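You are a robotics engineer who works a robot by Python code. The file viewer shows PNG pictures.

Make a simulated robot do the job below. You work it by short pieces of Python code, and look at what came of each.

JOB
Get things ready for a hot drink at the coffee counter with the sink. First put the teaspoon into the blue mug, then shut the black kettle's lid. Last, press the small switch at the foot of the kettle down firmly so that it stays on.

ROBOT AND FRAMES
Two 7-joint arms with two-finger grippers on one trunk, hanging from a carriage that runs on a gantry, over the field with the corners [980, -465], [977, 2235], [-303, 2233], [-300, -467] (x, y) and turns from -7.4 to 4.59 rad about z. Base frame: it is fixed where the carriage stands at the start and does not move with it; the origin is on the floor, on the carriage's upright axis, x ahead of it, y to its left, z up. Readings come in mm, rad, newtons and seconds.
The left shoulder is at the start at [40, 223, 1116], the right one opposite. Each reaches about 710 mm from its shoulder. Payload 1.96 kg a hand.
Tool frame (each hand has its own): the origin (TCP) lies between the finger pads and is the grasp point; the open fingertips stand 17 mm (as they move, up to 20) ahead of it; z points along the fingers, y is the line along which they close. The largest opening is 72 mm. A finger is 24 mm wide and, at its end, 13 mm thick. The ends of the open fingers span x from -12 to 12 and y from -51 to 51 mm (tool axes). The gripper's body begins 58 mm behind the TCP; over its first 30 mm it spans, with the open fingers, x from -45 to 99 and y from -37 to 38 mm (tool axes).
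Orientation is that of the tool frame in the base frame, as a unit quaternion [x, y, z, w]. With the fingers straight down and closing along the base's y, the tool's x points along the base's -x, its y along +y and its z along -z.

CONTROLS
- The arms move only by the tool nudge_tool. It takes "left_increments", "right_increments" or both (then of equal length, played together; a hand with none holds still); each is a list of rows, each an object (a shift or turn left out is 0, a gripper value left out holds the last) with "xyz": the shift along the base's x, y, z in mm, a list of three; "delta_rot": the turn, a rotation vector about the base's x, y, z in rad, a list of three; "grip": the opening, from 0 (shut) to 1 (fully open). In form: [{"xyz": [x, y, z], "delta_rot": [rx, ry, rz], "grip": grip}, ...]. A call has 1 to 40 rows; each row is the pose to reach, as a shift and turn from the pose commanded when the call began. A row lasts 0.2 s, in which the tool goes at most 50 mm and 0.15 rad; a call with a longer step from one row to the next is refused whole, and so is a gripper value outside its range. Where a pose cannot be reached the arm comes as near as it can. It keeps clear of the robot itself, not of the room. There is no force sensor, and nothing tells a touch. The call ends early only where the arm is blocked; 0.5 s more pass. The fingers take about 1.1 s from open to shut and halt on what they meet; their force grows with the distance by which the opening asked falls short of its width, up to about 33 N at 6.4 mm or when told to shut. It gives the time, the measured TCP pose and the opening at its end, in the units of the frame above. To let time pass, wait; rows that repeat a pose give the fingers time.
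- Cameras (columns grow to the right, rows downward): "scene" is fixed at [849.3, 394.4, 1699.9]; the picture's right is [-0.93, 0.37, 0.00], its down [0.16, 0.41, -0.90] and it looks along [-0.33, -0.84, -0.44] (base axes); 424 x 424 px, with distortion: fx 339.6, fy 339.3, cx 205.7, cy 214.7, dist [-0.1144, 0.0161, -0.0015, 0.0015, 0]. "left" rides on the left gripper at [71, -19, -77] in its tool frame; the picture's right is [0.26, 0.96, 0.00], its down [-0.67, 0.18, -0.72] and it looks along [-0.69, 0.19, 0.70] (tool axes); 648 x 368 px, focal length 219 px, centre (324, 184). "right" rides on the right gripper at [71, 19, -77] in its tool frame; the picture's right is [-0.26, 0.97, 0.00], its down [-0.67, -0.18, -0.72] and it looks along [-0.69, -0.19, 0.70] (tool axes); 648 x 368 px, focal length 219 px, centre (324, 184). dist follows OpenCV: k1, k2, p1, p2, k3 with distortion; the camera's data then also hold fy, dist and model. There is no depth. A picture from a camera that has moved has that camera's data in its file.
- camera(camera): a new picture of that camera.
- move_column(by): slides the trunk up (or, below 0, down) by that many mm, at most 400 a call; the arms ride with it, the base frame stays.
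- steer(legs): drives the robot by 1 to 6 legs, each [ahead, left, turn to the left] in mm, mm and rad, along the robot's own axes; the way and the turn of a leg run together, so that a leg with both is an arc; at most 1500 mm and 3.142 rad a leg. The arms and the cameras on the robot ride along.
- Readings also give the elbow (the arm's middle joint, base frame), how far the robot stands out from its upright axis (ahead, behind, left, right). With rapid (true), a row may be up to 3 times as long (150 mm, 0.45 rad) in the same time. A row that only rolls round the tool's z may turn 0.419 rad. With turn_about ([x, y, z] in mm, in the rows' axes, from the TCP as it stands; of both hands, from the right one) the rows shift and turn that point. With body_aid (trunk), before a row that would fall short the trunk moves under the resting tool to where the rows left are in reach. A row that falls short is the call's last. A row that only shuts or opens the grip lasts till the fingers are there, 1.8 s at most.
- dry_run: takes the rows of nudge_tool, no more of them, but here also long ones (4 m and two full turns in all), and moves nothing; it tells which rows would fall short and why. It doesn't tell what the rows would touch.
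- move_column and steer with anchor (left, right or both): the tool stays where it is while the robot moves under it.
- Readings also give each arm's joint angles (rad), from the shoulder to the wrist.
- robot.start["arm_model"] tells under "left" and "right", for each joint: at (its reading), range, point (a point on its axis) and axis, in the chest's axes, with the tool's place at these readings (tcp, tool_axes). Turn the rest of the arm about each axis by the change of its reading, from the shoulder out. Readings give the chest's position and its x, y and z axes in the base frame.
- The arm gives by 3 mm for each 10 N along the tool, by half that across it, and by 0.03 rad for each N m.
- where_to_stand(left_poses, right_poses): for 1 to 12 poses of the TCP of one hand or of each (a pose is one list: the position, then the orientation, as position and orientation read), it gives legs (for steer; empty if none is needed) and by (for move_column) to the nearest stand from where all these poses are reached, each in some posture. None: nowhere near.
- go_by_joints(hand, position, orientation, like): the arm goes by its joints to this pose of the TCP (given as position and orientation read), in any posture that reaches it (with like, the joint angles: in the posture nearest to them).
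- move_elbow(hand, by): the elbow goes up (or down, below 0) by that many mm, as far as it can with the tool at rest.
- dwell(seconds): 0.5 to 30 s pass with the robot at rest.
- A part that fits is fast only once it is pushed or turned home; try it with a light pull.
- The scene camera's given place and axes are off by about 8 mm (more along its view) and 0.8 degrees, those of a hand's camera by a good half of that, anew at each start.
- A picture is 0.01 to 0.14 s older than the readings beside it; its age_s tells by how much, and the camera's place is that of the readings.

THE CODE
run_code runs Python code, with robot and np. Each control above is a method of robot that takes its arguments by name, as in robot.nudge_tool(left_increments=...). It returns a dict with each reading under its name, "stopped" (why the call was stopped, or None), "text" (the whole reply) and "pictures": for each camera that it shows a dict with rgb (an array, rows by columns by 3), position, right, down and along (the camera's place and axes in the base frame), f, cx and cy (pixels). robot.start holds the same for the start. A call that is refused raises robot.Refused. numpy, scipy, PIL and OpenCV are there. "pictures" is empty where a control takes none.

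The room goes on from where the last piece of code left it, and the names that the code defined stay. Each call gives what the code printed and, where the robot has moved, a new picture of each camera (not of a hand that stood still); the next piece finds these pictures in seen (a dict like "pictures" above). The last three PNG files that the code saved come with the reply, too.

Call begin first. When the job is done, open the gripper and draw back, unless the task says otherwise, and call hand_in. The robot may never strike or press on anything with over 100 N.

Request:
begin()

```text
The code runs in /workdir/runs/start0.
clock: 0.0
left_position: [311.0, -10.0, 1196.6]
left_orientation: [0.0, 1.0, 0.0, 0.0]
left_gripper_width: 71.9
left_joint angles: [2.927, -0.173, 0.869, 1.363, 0.733, -1.489, 0.148]
left_elbow: [112.2, 156.7, 1358.4]
right_position: [351.9, -369.9, 1196.0]
right_orientation: [0.0, 1.0, 0.0, -0.001]
right_gripper_width: 71.8
right_joint angles: [2.932, 0.066, -0.625, 1.442, -0.721, -1.466, 0.094]
right_elbow: [117.5, -256.8, 1362.8]
trunk travel left (down, up): [-759.0, 81.0]
robot x, y, heading: [-4.2, 1.8, 0.001]
stands out: [397.0, 94.0, 282.0, 421.0]
chest position: [0.2, -0.4, 1116.0]
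chest axes: [[1.0, 0.0, 0.0], [0.0, 1.0, 0.0], [0.0, 0.0, 1.0]]
at 0 s; pictures: scene, right, left
```

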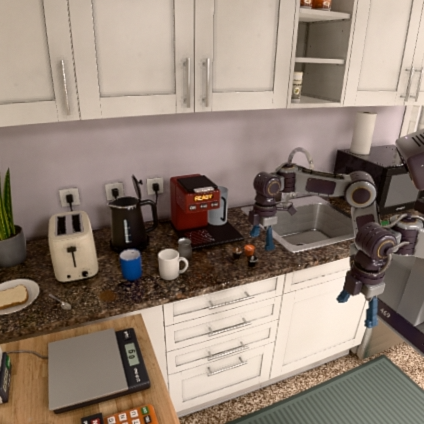

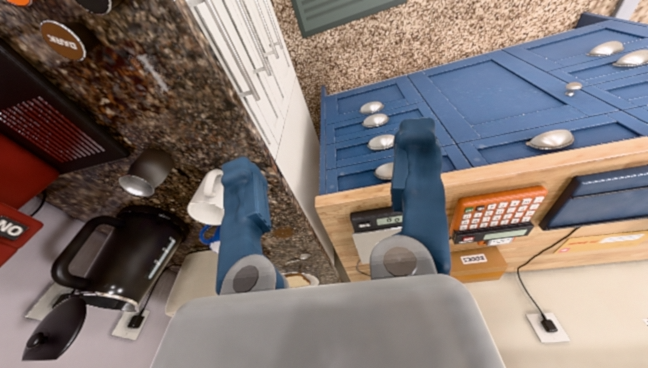

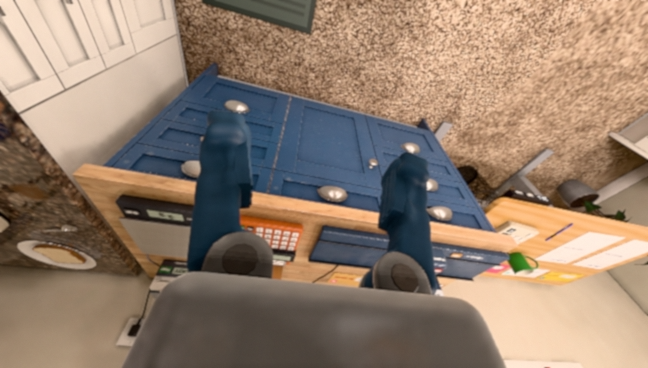

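```python
import numpy as np, cv2, json
from PIL import Image
s=robot.start
for k,v in s.items():
    if k not in('pictures',): print(k, v if k!='arm_model' else json.dumps(v,default=str)[:3000])
for c,p in s['pictures'].items():
    print(c,{k:v for k,v in p.items() if k!='rgb'})
im=s['pictures']['scene']['rgb']
Image.fromarray(im).resize((1272,1272),Image.LANCZOS).save('scene.png')
Image.fromarray(im[150:340,0:260]).resize((1560,1140),Image.LANCZOS).save('scene_c.png')
```

```text
stopped None
text clock: 0.0
left_position: [311.0, -10.0, 1196.6]
left_orientation: [0.0, 1.0, 0.0, 0.0]
left_gripper_width: 71.9
left_joint angles: [2.927, -0.173, 0.869, 1.363, 0.733, -1.489, 0.148]
left_elbow: [112.2, 156.7, 1358.4]
right_position: [351.9, -369.9, 1196.0]
right_orientation: [0.0, 1.0, 0.0, -0.001]
right_gripper_width: 71.8
right_joint angles: [2.932, 0.066, -0.625, 1.442, -0.721, -1.466, 0.094]
right_elbow: [117.5, -256.8, 1362.8]
trunk travel left (down, up): [-759.0, 81.0]
robot x, y, heading: [-4.2, 1.8, 0.001]
stands out: [397.0, 94.0, 282.0, 421.0]
chest position: [0.2, -0.4, 1116.0]
chest axes: [[1.0, 0.0, 0.0], [0.0, 1.0, 0.0], [0.0, 0.0, 1.0]]
clock 0.0
left_position [311.0, -10.0, 1196.6]
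left_orientation [0.0, 1.0, 0.0, 0.0]
left_gripper_width 71.9
left_joint angles [2.927, -0.173, 0.869, 1.363, 0.733, -1.489, 0.148]
left_elbow [112.2, 156.7, 1358.4]
right_position [351.9, -369.9, 1196.0]
right_orientation [0.0, 1.0, 0.0, -0.001]
right_gripper_width 71.8
right_joint angles [2.932, 0.066, -0.625, 1.442, -0.721, -1.466, 0.094]
right_elbow [117.5, -256.8, 1362.8]
trunk travel left (down, up) [-759.0, 81.0]
robot x, y, heading [-4.2, 1.8, 0.001]
stands out [397.0, 94.0, 282.0, 421.0]
chest position [0.2, -0.4, 1116.0]
chest axes [[1.0, 0.0, 0.0], [0.0, 1.0, 0.0], [0.0, 0.0, 1.0]]
arm_model {"left": {"at": [2.92727, -0.17226, 0.869, 1.36328, 0.73304, -1.48946, 0.14905], "range": [[-1.15192, 2.96706], [-0.40143, 2.56563], [-2.56563, 2.56563], [0.03491, 2.51327], [-1.46608, 1.46608], [-2.00713, 2.00713], [-3.00197, 3.00197]], "point": [[40.0, 157.9, 0.0], [40.0, 222.7, 0.0], [56.4, 209.3, 75.3], [111.4, 157.1, 243.5], [242.8, -0.6, 258.7], [311.2, -10.9, 253.0], [311.2, -10.8, 198.0]], "axis": [[0.0, -1.0, 0.0], [-0.9771, 0.0, 0.2127], [-0.2096, 0.1714, -0.9627], [0.7697, 0.6361, -0.0543], [0.0808, -0.0127, 0.9966], [-0.1483, -0.9889, -0.0006], [0.0006, -0.0007, 1.0]], "slides": [false, false, false, false, false, false, false], "tcp": [311.1, -10.7, 80.0], "tool_axes": [[-1.0, -0.0002, 0.0006], [-0.0002, 1.0, 0.0007], [-0.0006, 0.0007, -1.0]]}, "right": {"at": [2.93285, 0.0658, -0.6243, 1.44199, -0.7203, -1.4659, 0.09372], "range": [[-1.15192, 2.96706], [-0.40143, 2.56563], [-2.56563, 2.56563], [0.03491, 2.51327], [-1.46608, 1.46608], [-2.00713, 2.00713], [-3.00197, 3.00197]], "point": [[40.0, -157.9, 0.0], [40.0, -222.7, 0.0], [56.2, -227.8, 76.3], [115.7, -256.0, 248.7], [283.0, -375.4, 260.3], [351.7, -369.0, 253.0], [351.7, -369.0, 198.0]], "axis": [[0.0,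 -1.0, 0.0], [0.9783, 0.0, -0.2073], [0.2068, -0.0657, 0.9762], [0.5828, 0.8097, -0.069], [-0.1041, -0.0098, -0.9945], [0.0936, -0.9956, 0.0], [0.0001, 0.0, -1.0]], "slides": [false, false, false, false, false, false, false], "tcp": [351.7, -369.0, 80.0], "tool_axes": [[-1.0, 0.0, -0.0001], [0.0, 1.0, 0.0], [0.0001, 0.0, -1.0]]}}
scene {'position': array([ 849.3,  394.4, 1699.9]), 'right': array([-0.9304,  0.3666,  0.    ]), 'down': array([ 0.1613,  0.4095, -0.8979]), 'along': array([-0.3291, -0.8354, -0.4401]), 'f': 339.6, 'cx': 205.7, 'cy': 214.7, 'fy': 339.3, 'dist': array([-0.1144,  0.0161, -0.0015,  0.0015,  0.    ]), 'model': 'radial', 'age_s': 0.043}
right {'position': array([ 280.2, -348.5, 1272.9]), 'right': array([2.636e-01, 9.647e-01, 2.000e-04]), 'down': array([ 0.6742, -0.1844,  0.7152]), 'along': array([ 0.69  , -0.1883, -0.6989]), 'f': 218.8, 'cx': 324.0, 'cy': 184.0, 'age_s': 0.042}
left {'position': array([ 240.9,  -29.1, 1273.2]), 'right': array([-2.62e-01,  9.65e-01,  3.00e-04]), 'down': array([0.6751, 0.1831, 0.7146]), 'along': array([ 0.6897,  0.1875, -0.6995]), 'f': 218.8, 'cx': 324.0, 'cy': 184.0, 'age_s': 0.036}
at 0 s; pictures: scene.png, scene_c.png
```

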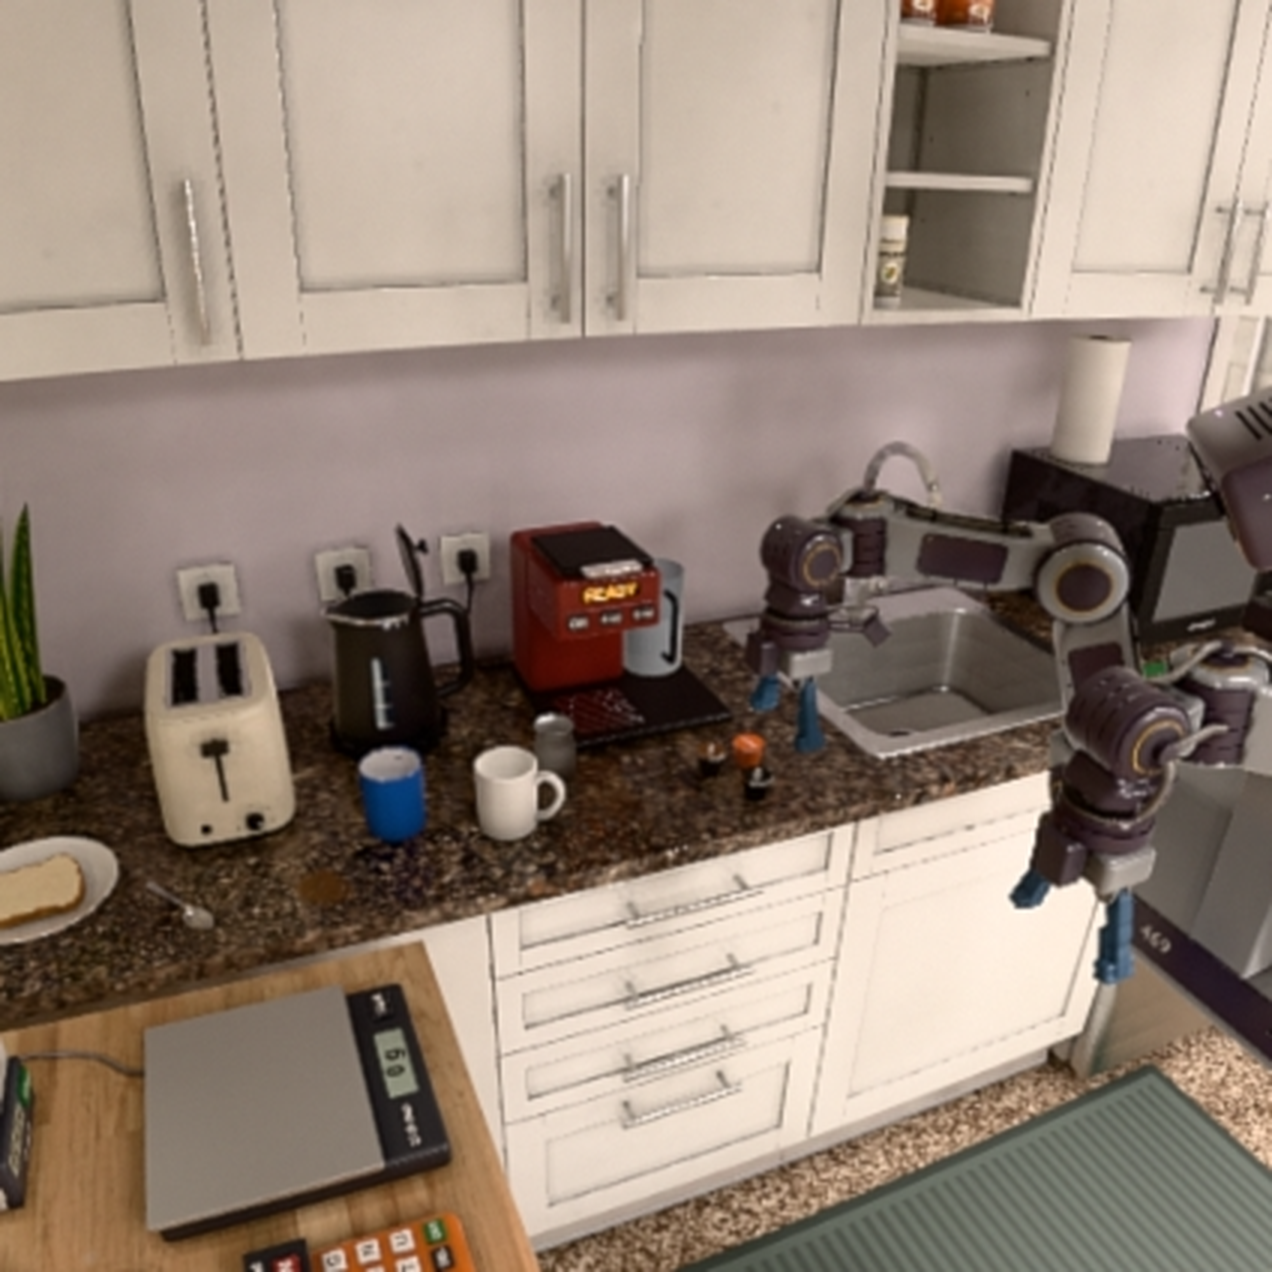

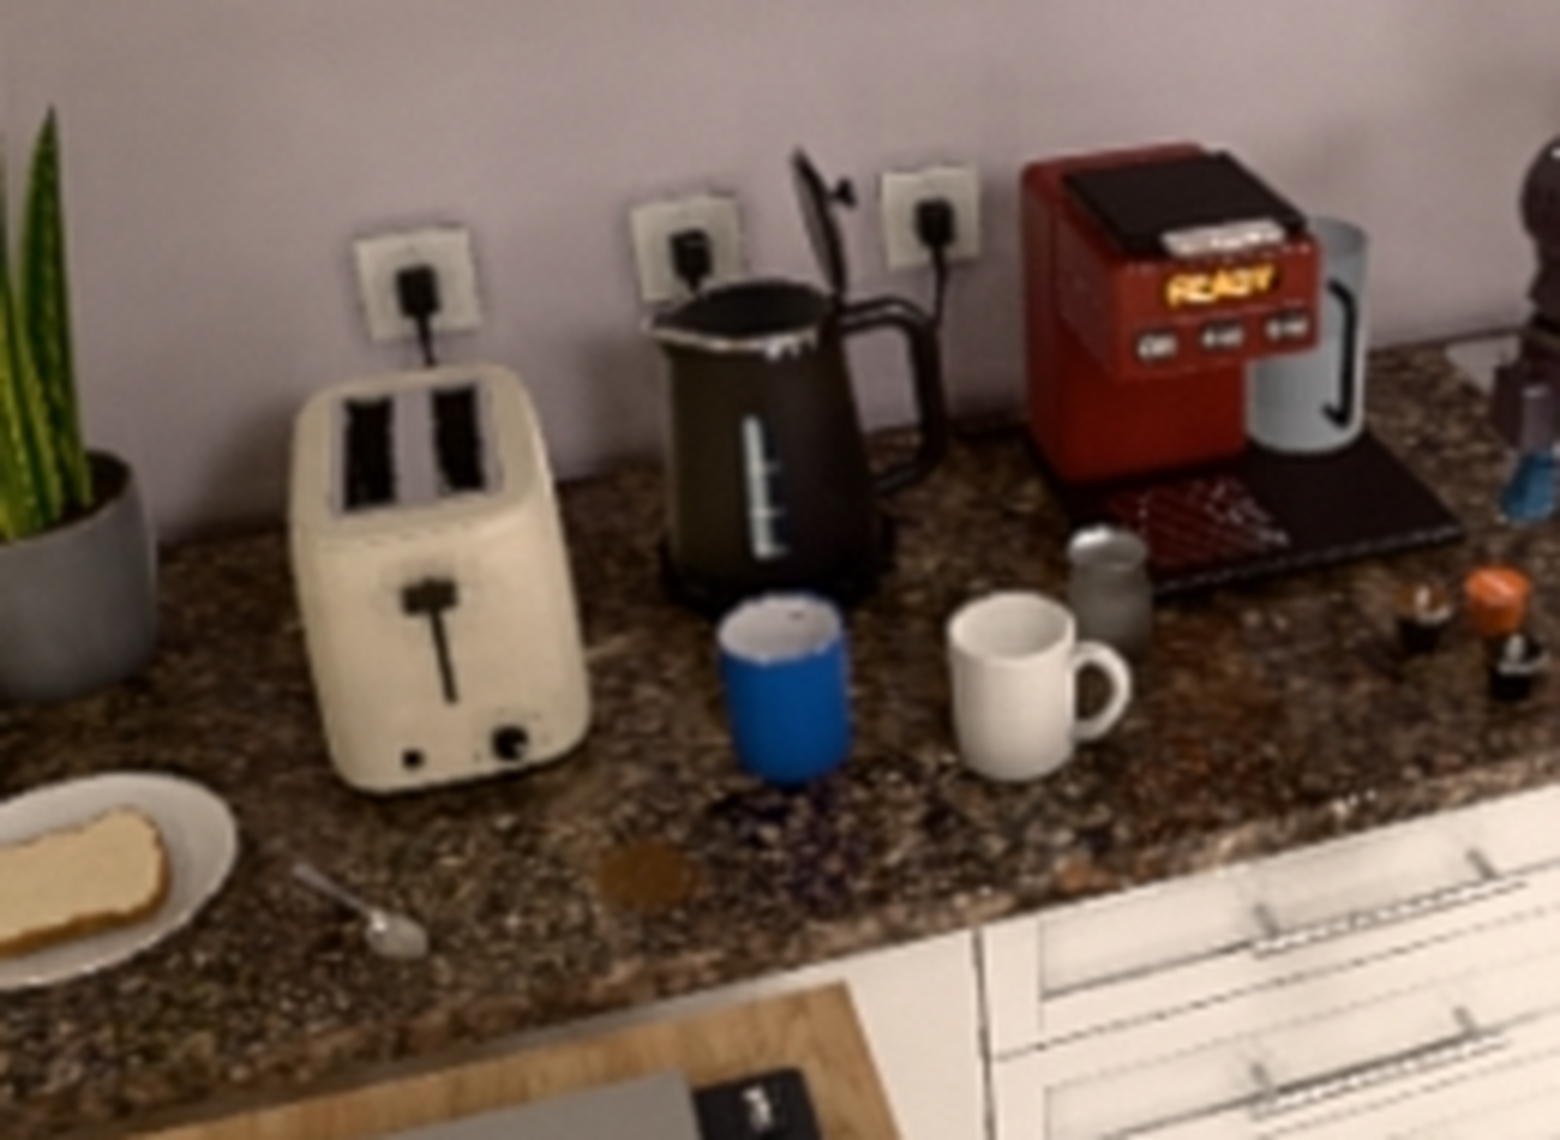

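```python
from scipy.spatial.transform import Rotation as R
def ray(p,u,v):
    fx=p['f']; fy=p.get('fy',fx)
    if 'dist' in p:
        K=np.array([[fx,0,p['cx']],[0,fy,p['cy']],[0,0,1.]])
        x,y=cv2.undistortPoints(np.array([[[u,v]]],float),K,np.array(p['dist'],float))[0,0]
    else: x,y=(u-p['cx'])/fx,(v-p['cy'])/fy
    d=x*np.array(p['right'])+y*np.array(p['down'])+np.array(p['along'])
    return np.array(p['position'],float),d/np.linalg.norm(d)
def onz(p,u,v,z):
    o,d=ray(p,u,v); return o+d*(z-o[2])/d[2]
def tri(*obs):
    A=np.zeros((3,3));b=np.zeros(3);rs=[]
    for p,u,v in obs:
        o,d=ray(p,u,v);M=np.eye(3)-np.outer(d,d);A+=M;b+=M@o;rs.append((o,M))
    x=np.linalg.solve(A,b)
    return x.round(1),[round(float(np.linalg.norm(M@(x-o))),1) for o,M in rs]
def proj(p,X):
    X=np.atleast_2d(X)-np.array(p['position'])
    c=np.c_[X@np.array(p['right']),X@np.array(p['down']),X@np.array(p['along'])]
    fx=p['f']; fy=p.get('fy',fx)
    K=np.array([[fx,0,p['cx']],[0,fy,p['cy']],[0,0,1.]])
    uv,_=cv2.projectPoints(c,np.zeros(3),np.zeros(3),K,np.array(p.get('dist',[0,0,0,0,0]),float))
    return uv[:,0]
def crop(p,u0,v0,u1,v1,sc,name,grid=None,gamma=1.0):
    im=p['rgb'][v0:v1,u0:u1]
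    im=(255*(im/255.)**gamma).astype(np.uint8)
    im=np.array(Image.fromarray(im).resize(((u1-u0)*sc,(v1-v0)*sc),Image.BICUBIC))
    if grid:
        for u in range((u0//grid+1)*grid,u1,grid):
            x=int((u-u0+.5)*sc); cv2.line(im,(x,0),(x,10),(0,255,0),1); cv2.putText(im,str(u),(x-12,22),0,.4,(0,255,0),1)
        for v in range((v0//grid+1)*grid,v1,grid):
            y=int((v-v0+.5)*sc); cv2.line(im,(0,y),(10,y),(0,255,0),1); cv2.putText(im,str(v),(12,y+4),0,.4,(0,255,0),1)
        for u in range((u0//grid+1)*grid,u1,grid):
            for v in range((v0//grid+1)*grid,v1,grid):
                cv2.circle(im,(int((u-u0+.5)*sc),int((v-v0+.5)*sc)),1,(0,255,0),-1)
    Image.fromarray(im).save(name)
S0=s['pictures']['scene'];R0=s['pictures']['right'];L0=s['pictures']['left']
print('knob',tri((S0,140.3,182),(R0,40,340)))
print('milk jug top',tri((S0,184,241),(R0,135,185)))
print('table corner',tri((S0,140,314),(R0,315,197),(L0,73,173)))
print('spoon',tri((S0,66,305),(L0,68,229)))
print('plug',tri((S0,69,198),(R0,136,321)))
crop(R0,0,100,360,368,4,'a.png',20)
crop(L0,0,130,240,368,5,'b.png',20)
```

```text
knob (array([ 610.7, -971.8, 1194. ]), [4.1, 4.1])
milk jug top (array([ 481.4, -790.2,  971. ]), [1.1, 1.1])
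table corner (array([ 730.5, -503.4,  884.2]), [8.4, 18.6, 11.2])
spoon (array([ 975.5, -612.9,  914.3]), [1.6, 1.6])
plug (array([  919. , -1164.3,  1090. ]), [2.0, 2.0])
at 0 s; pictures: a.png, b.png
```

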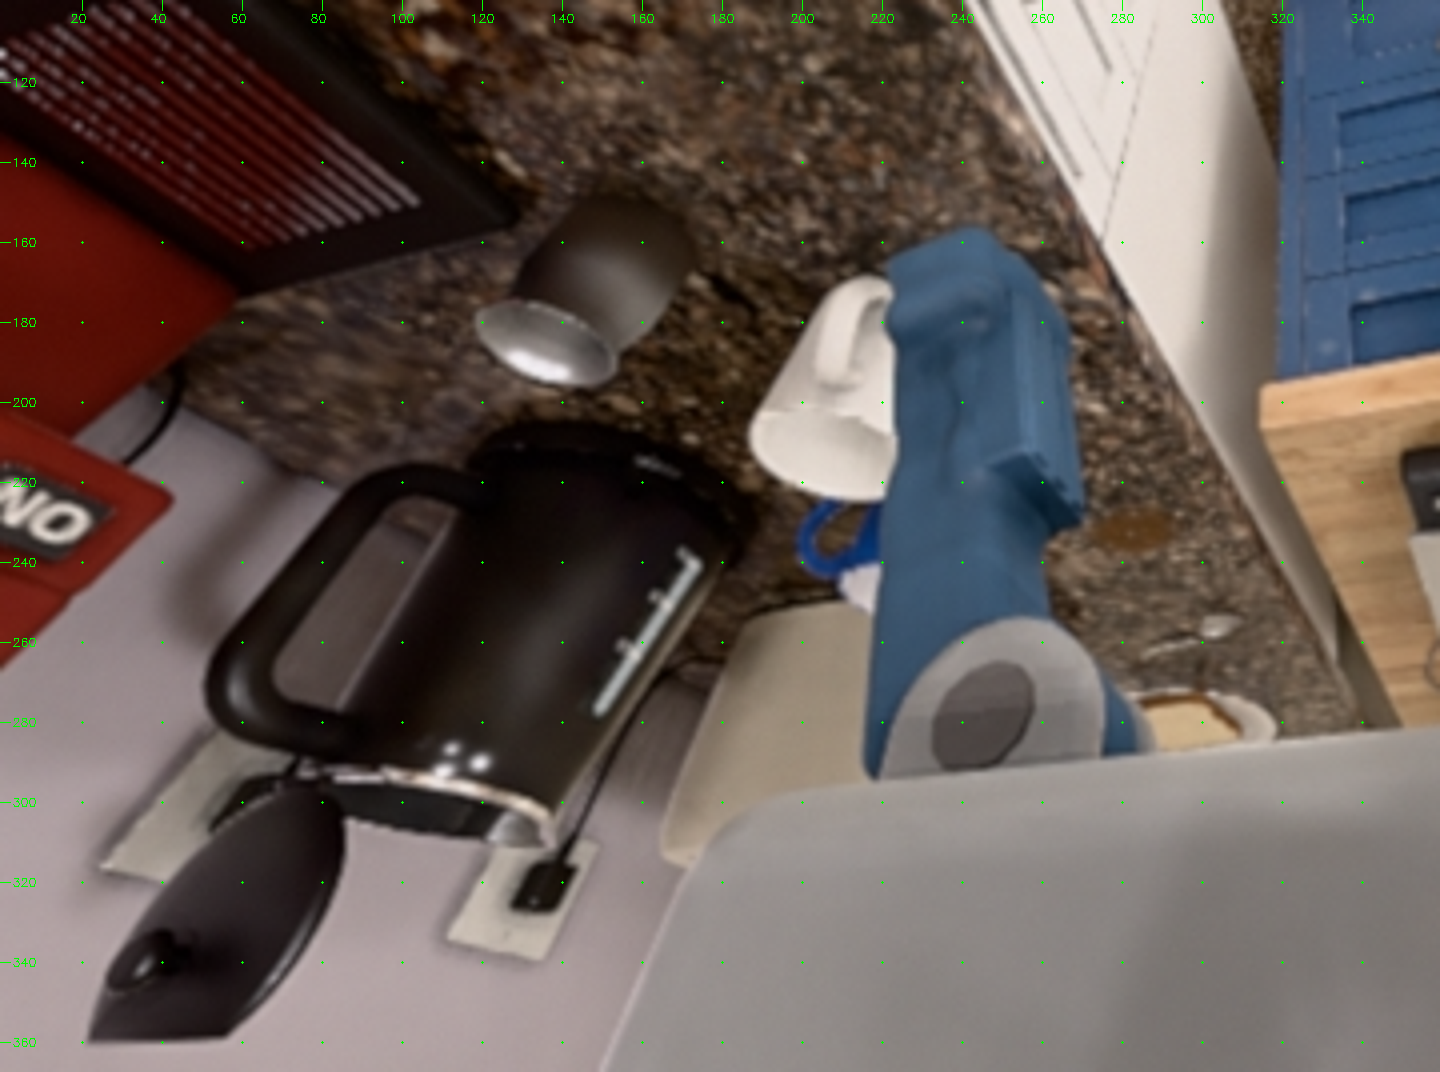

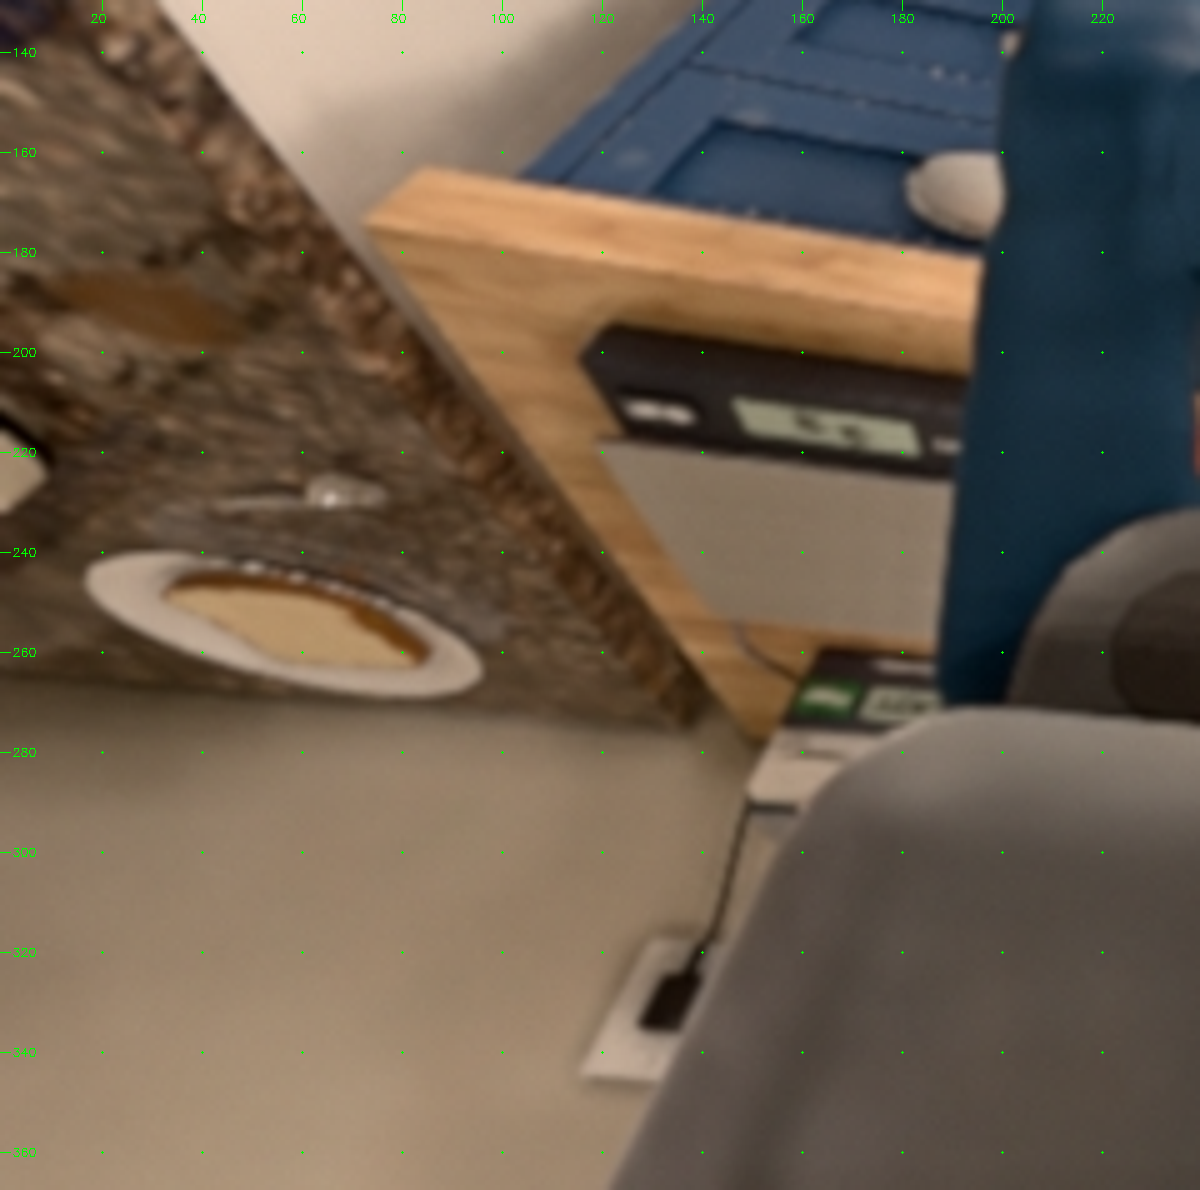

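```python
z=908
for n,(u,v) in dict(spoon_bowl=(66,305),spoon_end=(49.5,295),blue_base=(131.5,274),white_base=(170,273),kettle_base=(129,243),edge1=(162,302),edge2=(283,270),toaster_fl=(58,281),toaster_fr=(98,273),plate=(39,290),wall=(100,228),cm_fl=(192,249),cm_fr=(243,239)).items():
    print(n,onz(S0,u,v,z).round())
def ony(p,u,v,y):
    o,d=ray(p,u,v); return o+d*(y-o[1])/d[1]
for y in(-800,-850,-900): print(ony(S0,195,112,y).round(),ony(S0,80,120,y).round(),ony(S0,189,107,y).round())
print(ony(S0,200,113,-1170))
print(tri((S0,49.5,295),(L0,43,231),(R0,285,262)), tri((S0,66,305),(L0,68,229),(R0,304,256)))
print(tri((S0,107,296),(L0,30,191),(R0,282.5,232)))
```

```text
spoon_bowl [ 976. -618.  908.]
spoon_end [1034. -696.  908.]
blue_base [ 724. -722.  908.]
white_base [ 580. -674.  908.]
kettle_base [ 690. -964.  908.]
edge1 [ 654. -518.  908.]
edge2 [ 154. -527.  908.]
toaster_fl [1003. -775.  908.]
toaster_fr [ 848. -775.  908.]
plate [1073. -741.  908.]
wall [  801. -1161.   908.]
cm_fl [ 439. -812.  908.]
cm_fr [ 190. -807.  908.]
[ 421. -800. 1496.] [ 826. -800. 1499.] [ 444. -800. 1516.]
[ 403. -850. 1488.] [ 825. -850. 1491.] [ 427. -850. 1508.]
[ 385. -900. 1479.] [ 824. -900. 1483.] [ 410. -900. 1500.]
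[  262.77766962 -1170.          1426.87133458]
(array([1035.4, -713.5,  897.6]), [2.0, 5.5, 4.1]) (array([ 975.2, -613. ,  912.8]), [0.7, 2.9, 2.6])
(array([ 831. , -637.8,  895.4]), [1.9, 3.8, 2.1])
at 0 s; pictures: none, as the robot has not moved
```

```python
r=robot.steer(legs=[[300,0,0],[0,0,-1.571]])
print(r['text'])
```

```text
clock: 5.7
left_position: [281.8, -312.4, 1196.9]
left_orientation: [0.708, 0.706, 0.0, 0.001]
left_gripper_width: 71.9
left_joint angles: [2.927, -0.173, 0.869, 1.363, 0.733, -1.491, 0.148]
left_elbow: [450.1, -112.0, 1359.0]
right_position: [-74.9, -351.0, 1196.0]
right_orientation: [0.708, 0.706, 0.0, 0.0]
right_gripper_width: 71.8
right_joint angles: [2.934, 0.066, -0.625, 1.442, -0.721, -1.466, 0.094]
right_elbow: [39.1, -118.0, 1363.6]
trunk travel left (down, up): [-759.0, 81.0]
robot x, y, heading: [293.0, -0.6, -1.578]
stands out: [397.0, 94.0, 282.0, 421.0]
chest position: [294.0, -0.8, 1115.9]
chest axes: [[-0.0039, -1.0, 0.0], [1.0, -0.0039, -0.0001], [0.0001, 0.0, 1.0]]
at 6 s; pictures: scene, right, left
```

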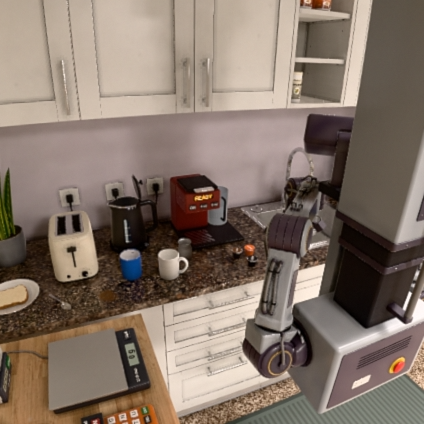

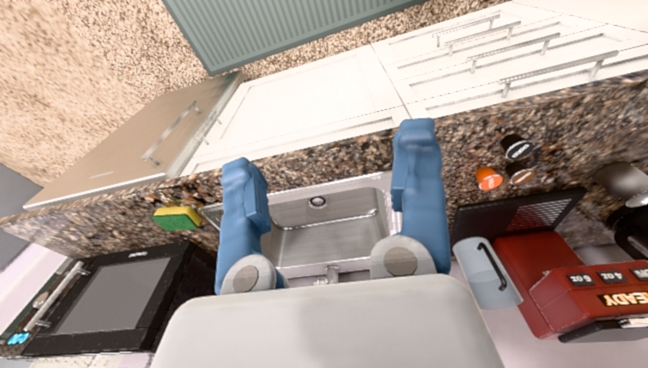

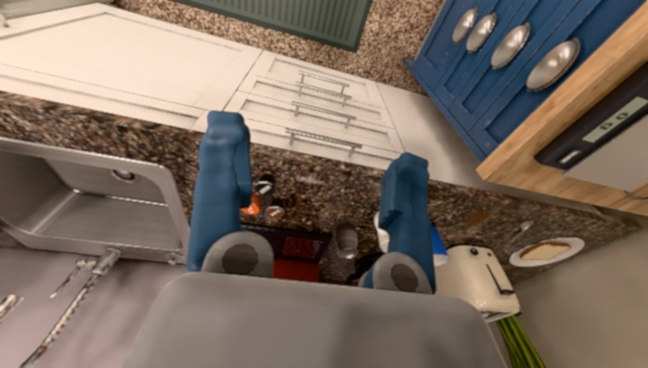

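```python
last=r
def pose(h,r=None):
    r=r or last
    return np.array(r[h+'_position'],float),R.from_quat(r[h+'_orientation'])
def show(r,h=None):
    for k in ['left','right'] if h is None else [h]:
        print(k,r[k+'_position'],r[k+'_orientation'],'w',r[k+'_gripper_width'],'q',r[k+'_joint angles'],'el',r[k+'_elbow'])
    print('base',r['robot x, y, heading'],'chest',r['chest position'],'stopped',r['stopped'])
def ori(zd,xd):
    z=np.array(zd,float);z/=np.linalg.norm(z);x=np.array(xd,float);x-=z*(x@z);x/=np.linalg.norm(x)
    return R.from_matrix(np.c_[x,np.cross(z,x),z])
def rows_to(h,p=None,q=None,step=30,rstep=0.1,grip=None):
    p0,q0=pose(h)
    dp=np.zeros(3) if p is None else np.array(p,float)-p0
    dr=np.zeros(3) if q is None else (q*q0.inv()).as_rotvec()
    n=int(max(1,np.ceil(np.linalg.norm(dp)/step),np.ceil(np.linalg.norm(dr)/rstep)))
    n=min(n,40)
    rows=[]
    for i in range(1,n+1):
        d={'xyz':(dp*i/n).tolist(),'delta_rot':(dr*i/n).tolist()}
        if grip is not None:d['grip']=grip
        rows.append(d)
    return rows
def nudge(h,rows,**kw):
    global last
    last=robot.nudge_tool(**{h+'_increments':rows},**kw)
    if last['stopped']: print('STOPPED',last['stopped'])
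    return last
def mv(h,p=None,q=None,step=30,rstep=0.1,grip=None,**kw):
    r=nudge(h,rows_to(h,p,q,step,rstep,grip),**kw); show(r,h); return r
def dry(h,p=None,q=None,step=30,rstep=0.1):
    r=robot.dry_run(**{h+'_increments':rows_to(h,p,q,step,rstep)}); print(r['text']); return r
def steer(legs,**kw):
    global last
    last=robot.steer(legs=legs,**kw); show(last); return last
def goto(x,y,hd=None,**kw):
    bx,by,h=last['robot x, y, heading']
    dx,dy=x-bx,y-by
    legs=[[dx*np.cos(h)+dy*np.sin(h),-dx*np.sin(h)+dy*np.cos(h),0]]
    if hd is not None and abs(hd-h)>0.01: legs.append([0,0,hd-h])
    return steer(legs,**kw)
def cam(c):
    return robot.camera(camera=c)['pictures'][c]
goto(640,-220)
qd=ori([0,0,-1],[0,1,0])
dry('left',[960,-560,1130],qd)
```

```text
left [631.7, -525.0, 1196.7] [0.706, 0.708, 0.001, 0.0] w 71.9 q [2.927, -0.173, 0.869, 1.363, 0.733, -1.489, 0.148] el [796.8, -325.9, 1358.6]
right [273.8, -568.3, 1195.7] [0.706, 0.708, 0.0, 0.0] w 71.8 q [2.932, 0.066, -0.625, 1.442, -0.721, -1.466, 0.094] el [386.9, -333.5, 1362.8]
base [641.2, -212.1, -1.568] chest [642.4, -215.5, 1115.8] stopped None
every row is in reach
at 8 s; pictures: scene, right, left
```

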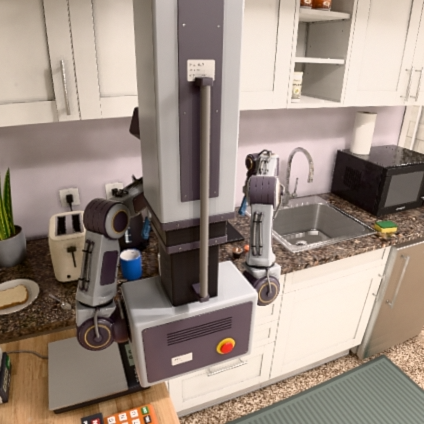

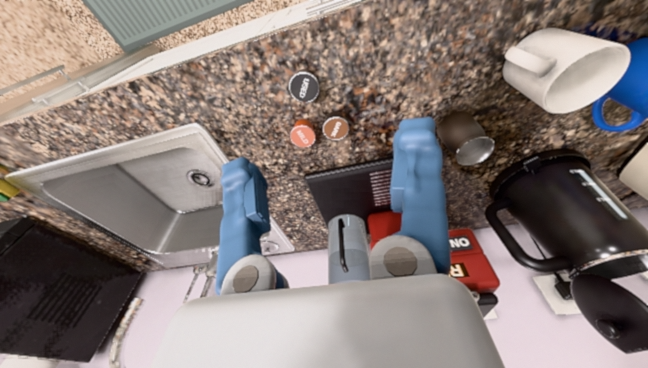

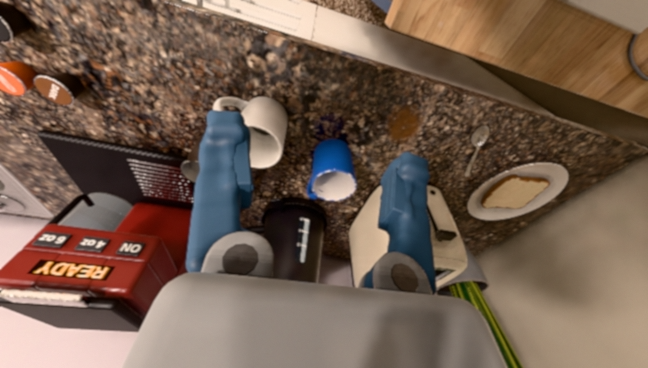

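```python
L1=seen['left'];R1=seen['right']
crop(L1,280,90,580,240,5,'a.png',20)
crop(R1,440,110,648,368,5,'b.png',20,gamma=0.6)
mv('left',[960,-560,1100],qd)
```

```text
left [961.5, -562.2, 1098.0] [0.706, 0.708, 0.001, -0.002] w 71.9 q [2.944, 0.471, 0.265, 1.803, 1.056, -0.99, -0.778] el [977.5, -325.0, 1343.0]
base [641.5, -212.3, -1.568] chest [642.9, -214.3, 1116.4] stopped None
at 11 s; pictures: scene, left, a.png, b.png
```

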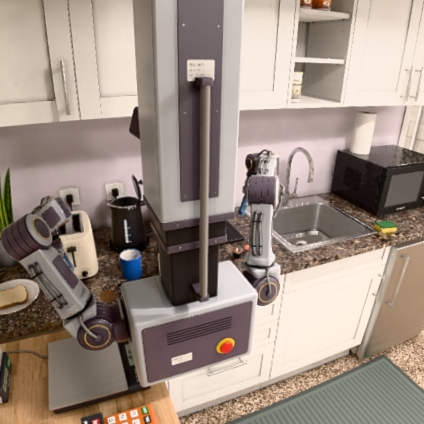

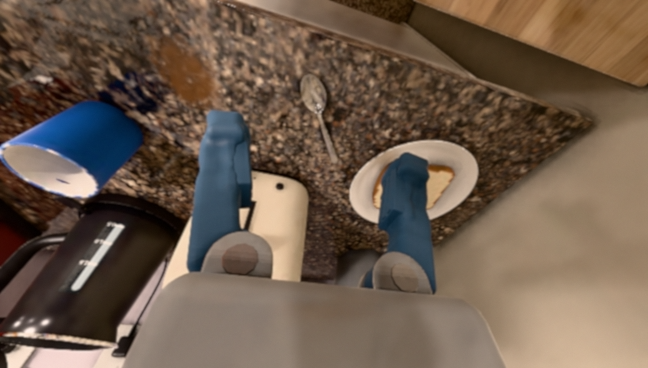

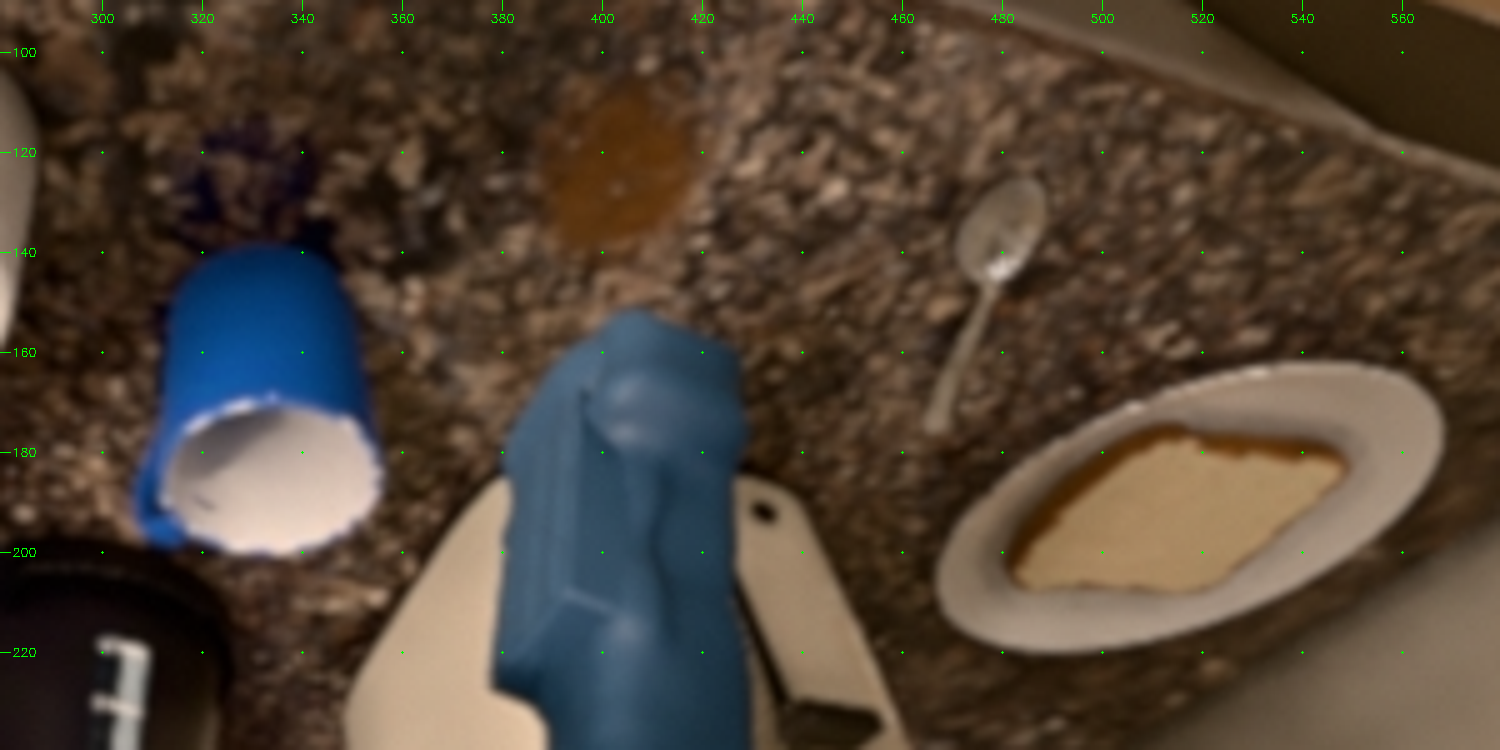

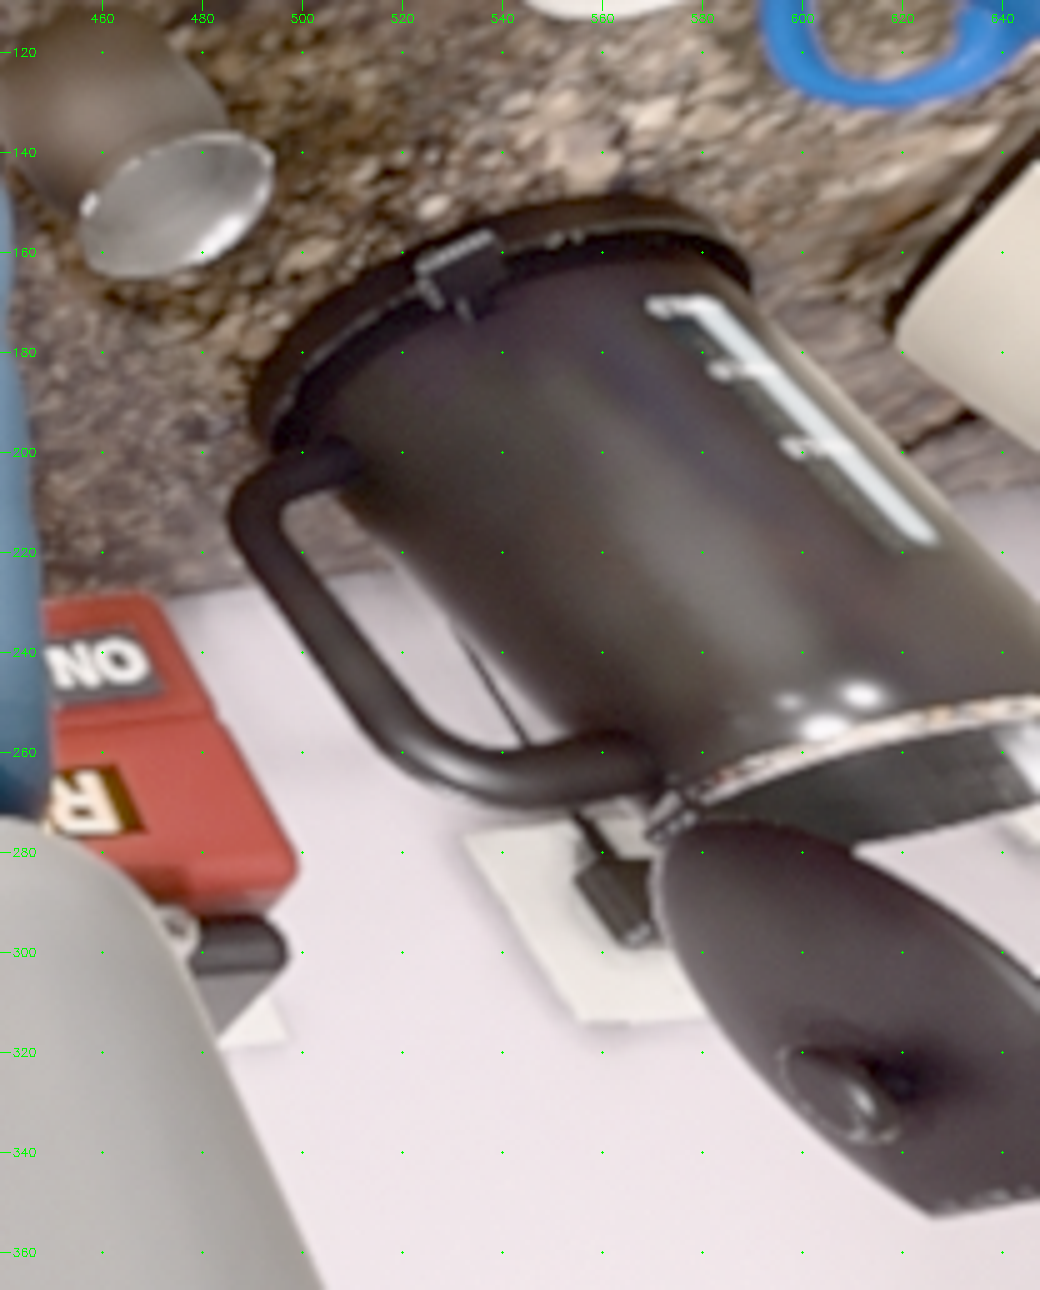

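```python
L2=seen['left']
crop(L2,260,50,400,200,8,'a.png',10)
crop(L2,0,80,200,230,7,'b.png',10)
```

```text
at 11 s; pictures: a.png, b.png
```

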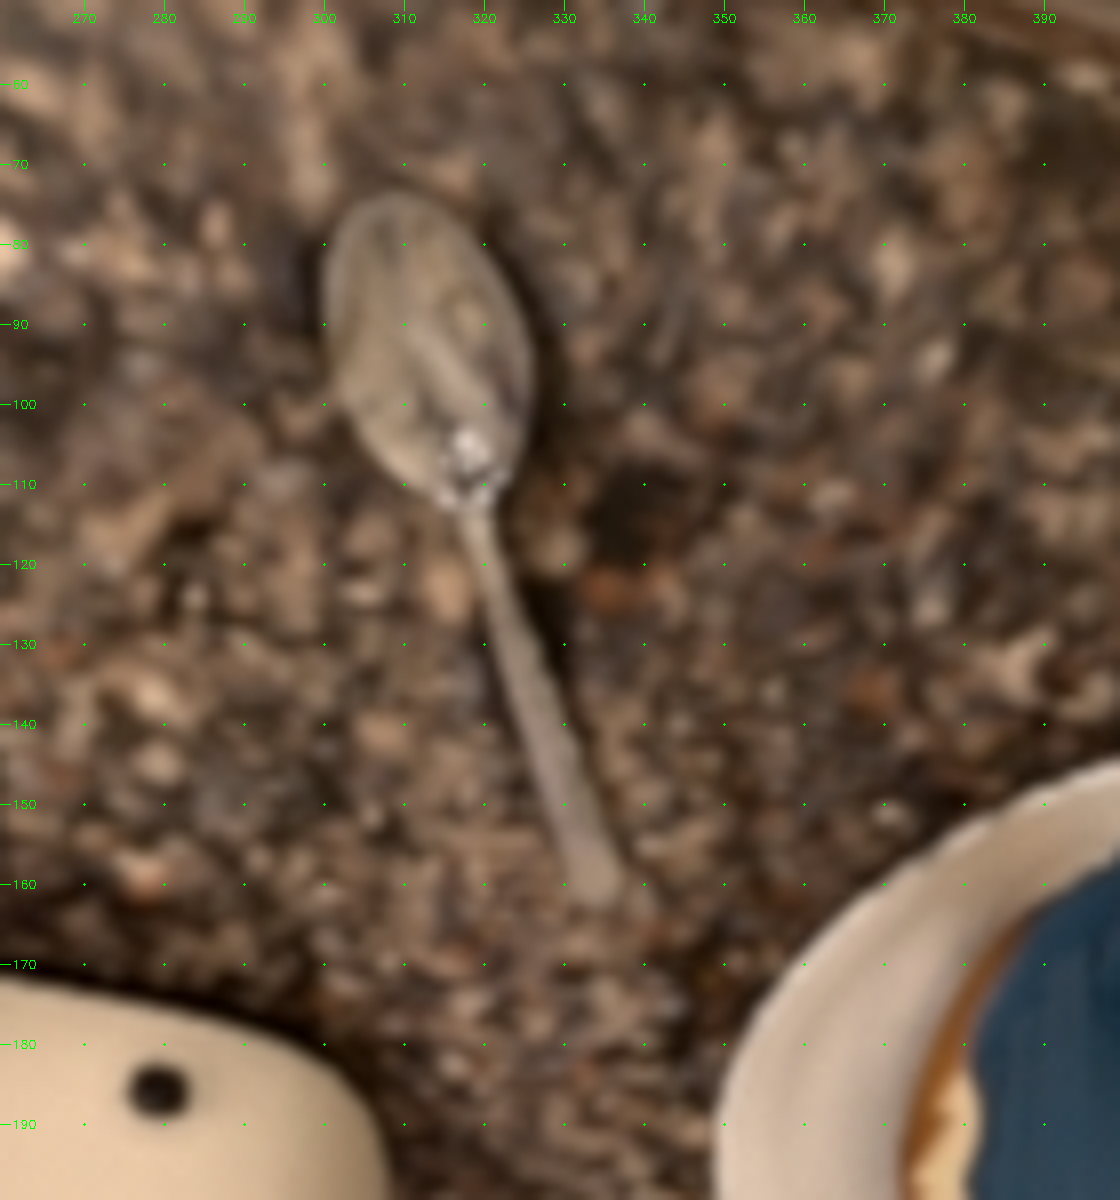

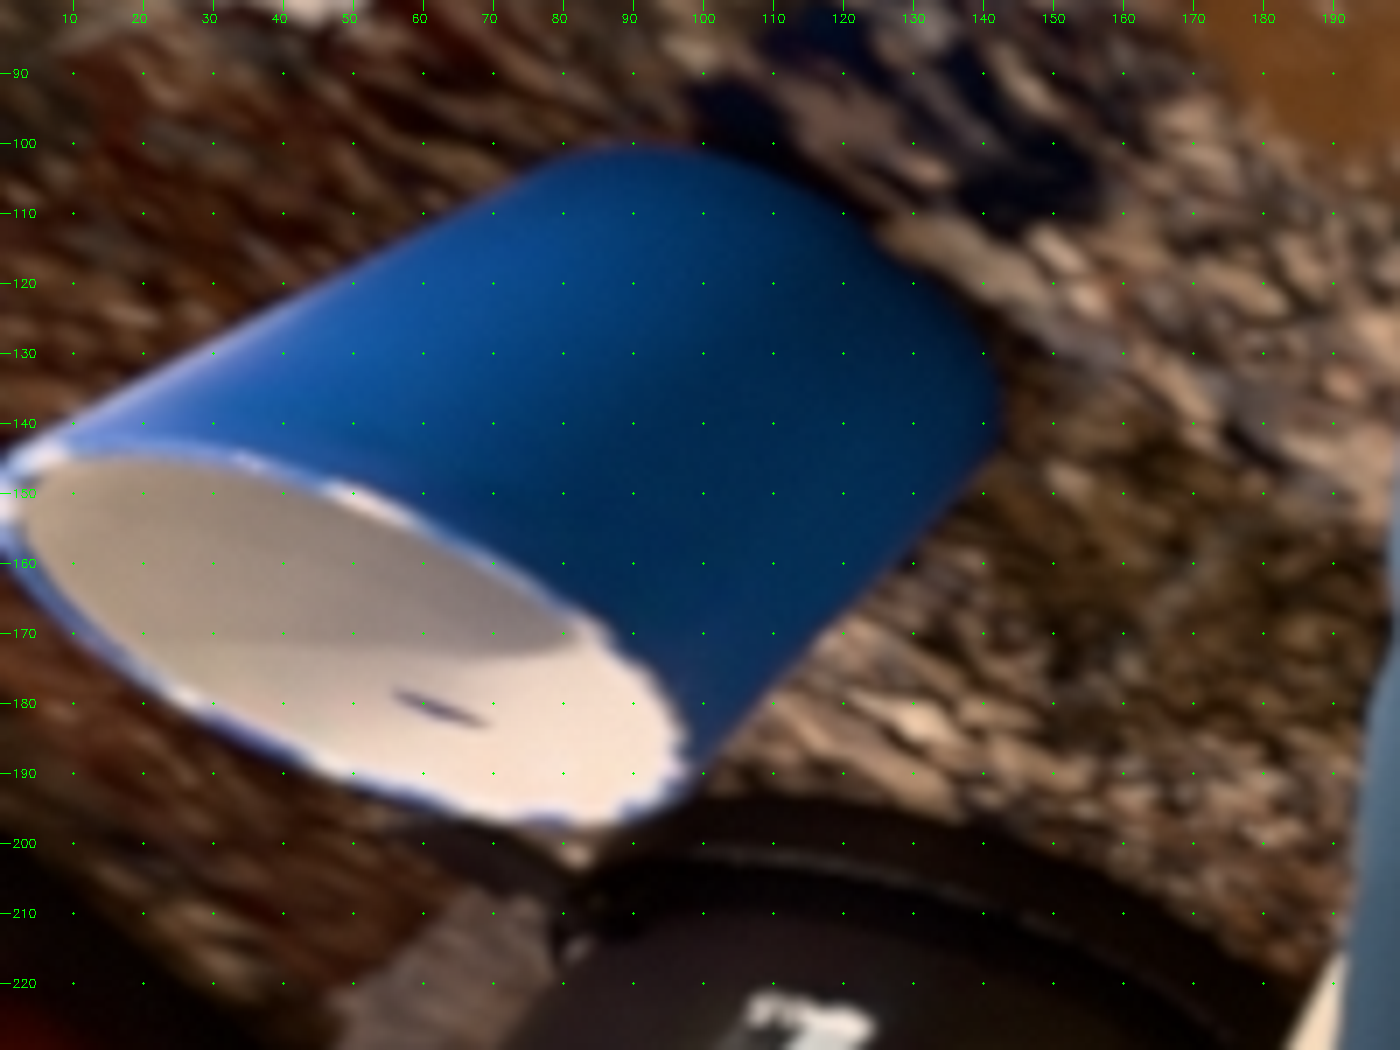

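```python
from scipy.optimize import least_squares
print('tip',tri((L1,485.5,125.5),(L2,308.5,73.7)))
print('neck',tri((L1,478,146),(L2,318.5,113)))
print('end',tri((L1,466.7,176),(L2,334.5,162.5)))
print('toaster dot',tri((L1,432.3,191.8),(L2,279.3,185.8)))
print('stain',tri((L1,403,124),(L2,184,70)))
def fitcircle(obs,x0):
    def res(x):
        out=[]
        for p,pts in obs:
            for u,v in pts:
                P=onz(p,u,v,x[2]); out.append(np.hypot(P[0]-x[0],P[1]-x[1])-x[3])
        return out
    f=least_squares(res,x0); return f.x.round(1),np.round(f.fun,1)
print(fitcircle([(L1,[(311,186),(318,174),(333,169),(348,173),(356,185),(350,196),(335,201),(318,197)]),(L2,[(0,147),(20,142),(50,148),(80,165),(98,187),(85,198),(50,191),(20,178)])],[724,-722,1000,40]))
print('plate',fitcircle([(L1,[(467,205),(480,185),(505,170),(540,162),(568,176),(555,198),(520,215),(490,220)]),(L2,[(349,190),(360,166),(380,152),(400,145),(440,140),(478,170),(460,204)])],[1140,-720,920,90]))
```

```text
tip (array([ 947.6, -577.9,  923.3]), [0.9, 0.9])
neck (array([ 969.5, -619.4,  922.3]), [1.2, 1.2])
end (array([1014.7, -697.6,  914. ]), [0.4, 0.4])
toaster dot (array([ 939. , -736.4,  946.9]), [0.7, 0.7])
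stain (array([ 810.5, -618.8,  908.6]), [1.2, 1.2])
(array([ 703.5, -720.9, 1003.5,   40.4]), array([-0.4,  0.2,  1.2, -0.3, -0.5,  0.4, -0. , -0.4, -1.5, -0.9,  1.7,
       -0.1, -0.7,  0.7, -0.8,  1.7]))
plate (array([1148.9, -710.1,  929.9,  102.1]), array([-1.8,  1.6,  3.2,  0.5, -1.2,  4. , -0.5, -1.6, -0.8,  2.1,  0.1,
       -2.8, -2.2, -2.1,  1.4]))
at 11 s; pictures: none, as the robot has not moved
```

```python
for uv in [(290,177),(304,184),(308,195),(306,240),(301,280)]:
    print(uv,[onz(L2,*uv,z).round() for z in (920,1000,1090)])
sd=np.array([1014.7-947.6,-697.6+577.9,0]);sd/=np.linalg.norm(sd)
G=np.array([1014.7,-697.6,0])-18*sd
qg=ori([0,0,-1],-sd)
mv('left',[G[0]-25*sd[0],G[1]-25*sd[1],1010],qg,step=20,grip=0.6)
```

```text
(290, 177) [array([ 953., -741.,  920.]), array([ 949., -663., 1000.]), array([ 945., -575., 1090.])]
(304, 184) [array([ 978., -751.,  920.]), array([ 966., -670., 1000.]), array([ 953., -579., 1090.])]
(308, 195) [array([ 990., -776.,  920.]), array([ 975., -687., 1000.]), array([ 958., -587., 1090.])]
(306, 240) [array([1019., -926.,  920.]), array([ 994., -790., 1000.]), array([ 967., -637., 1090.])]
(301, 280) [array([ 1053., -1158.,   920.]), array([1018., -949., 1000.]), array([ 978., -714., 1090.])]
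left [992.8, -659.0, 1010.2] [0.508, 0.861, -0.001, 0.0] w 42.6 q [2.442, 0.459, 0.305, 1.37, 0.955, -0.887, -0.377] el [974.6, -425.7, 1279.8]
base [641.5, -212.3, -1.568] chest [642.9, -214.3, 1116.3] stopped None
at 13 s; pictures: scene, left
```

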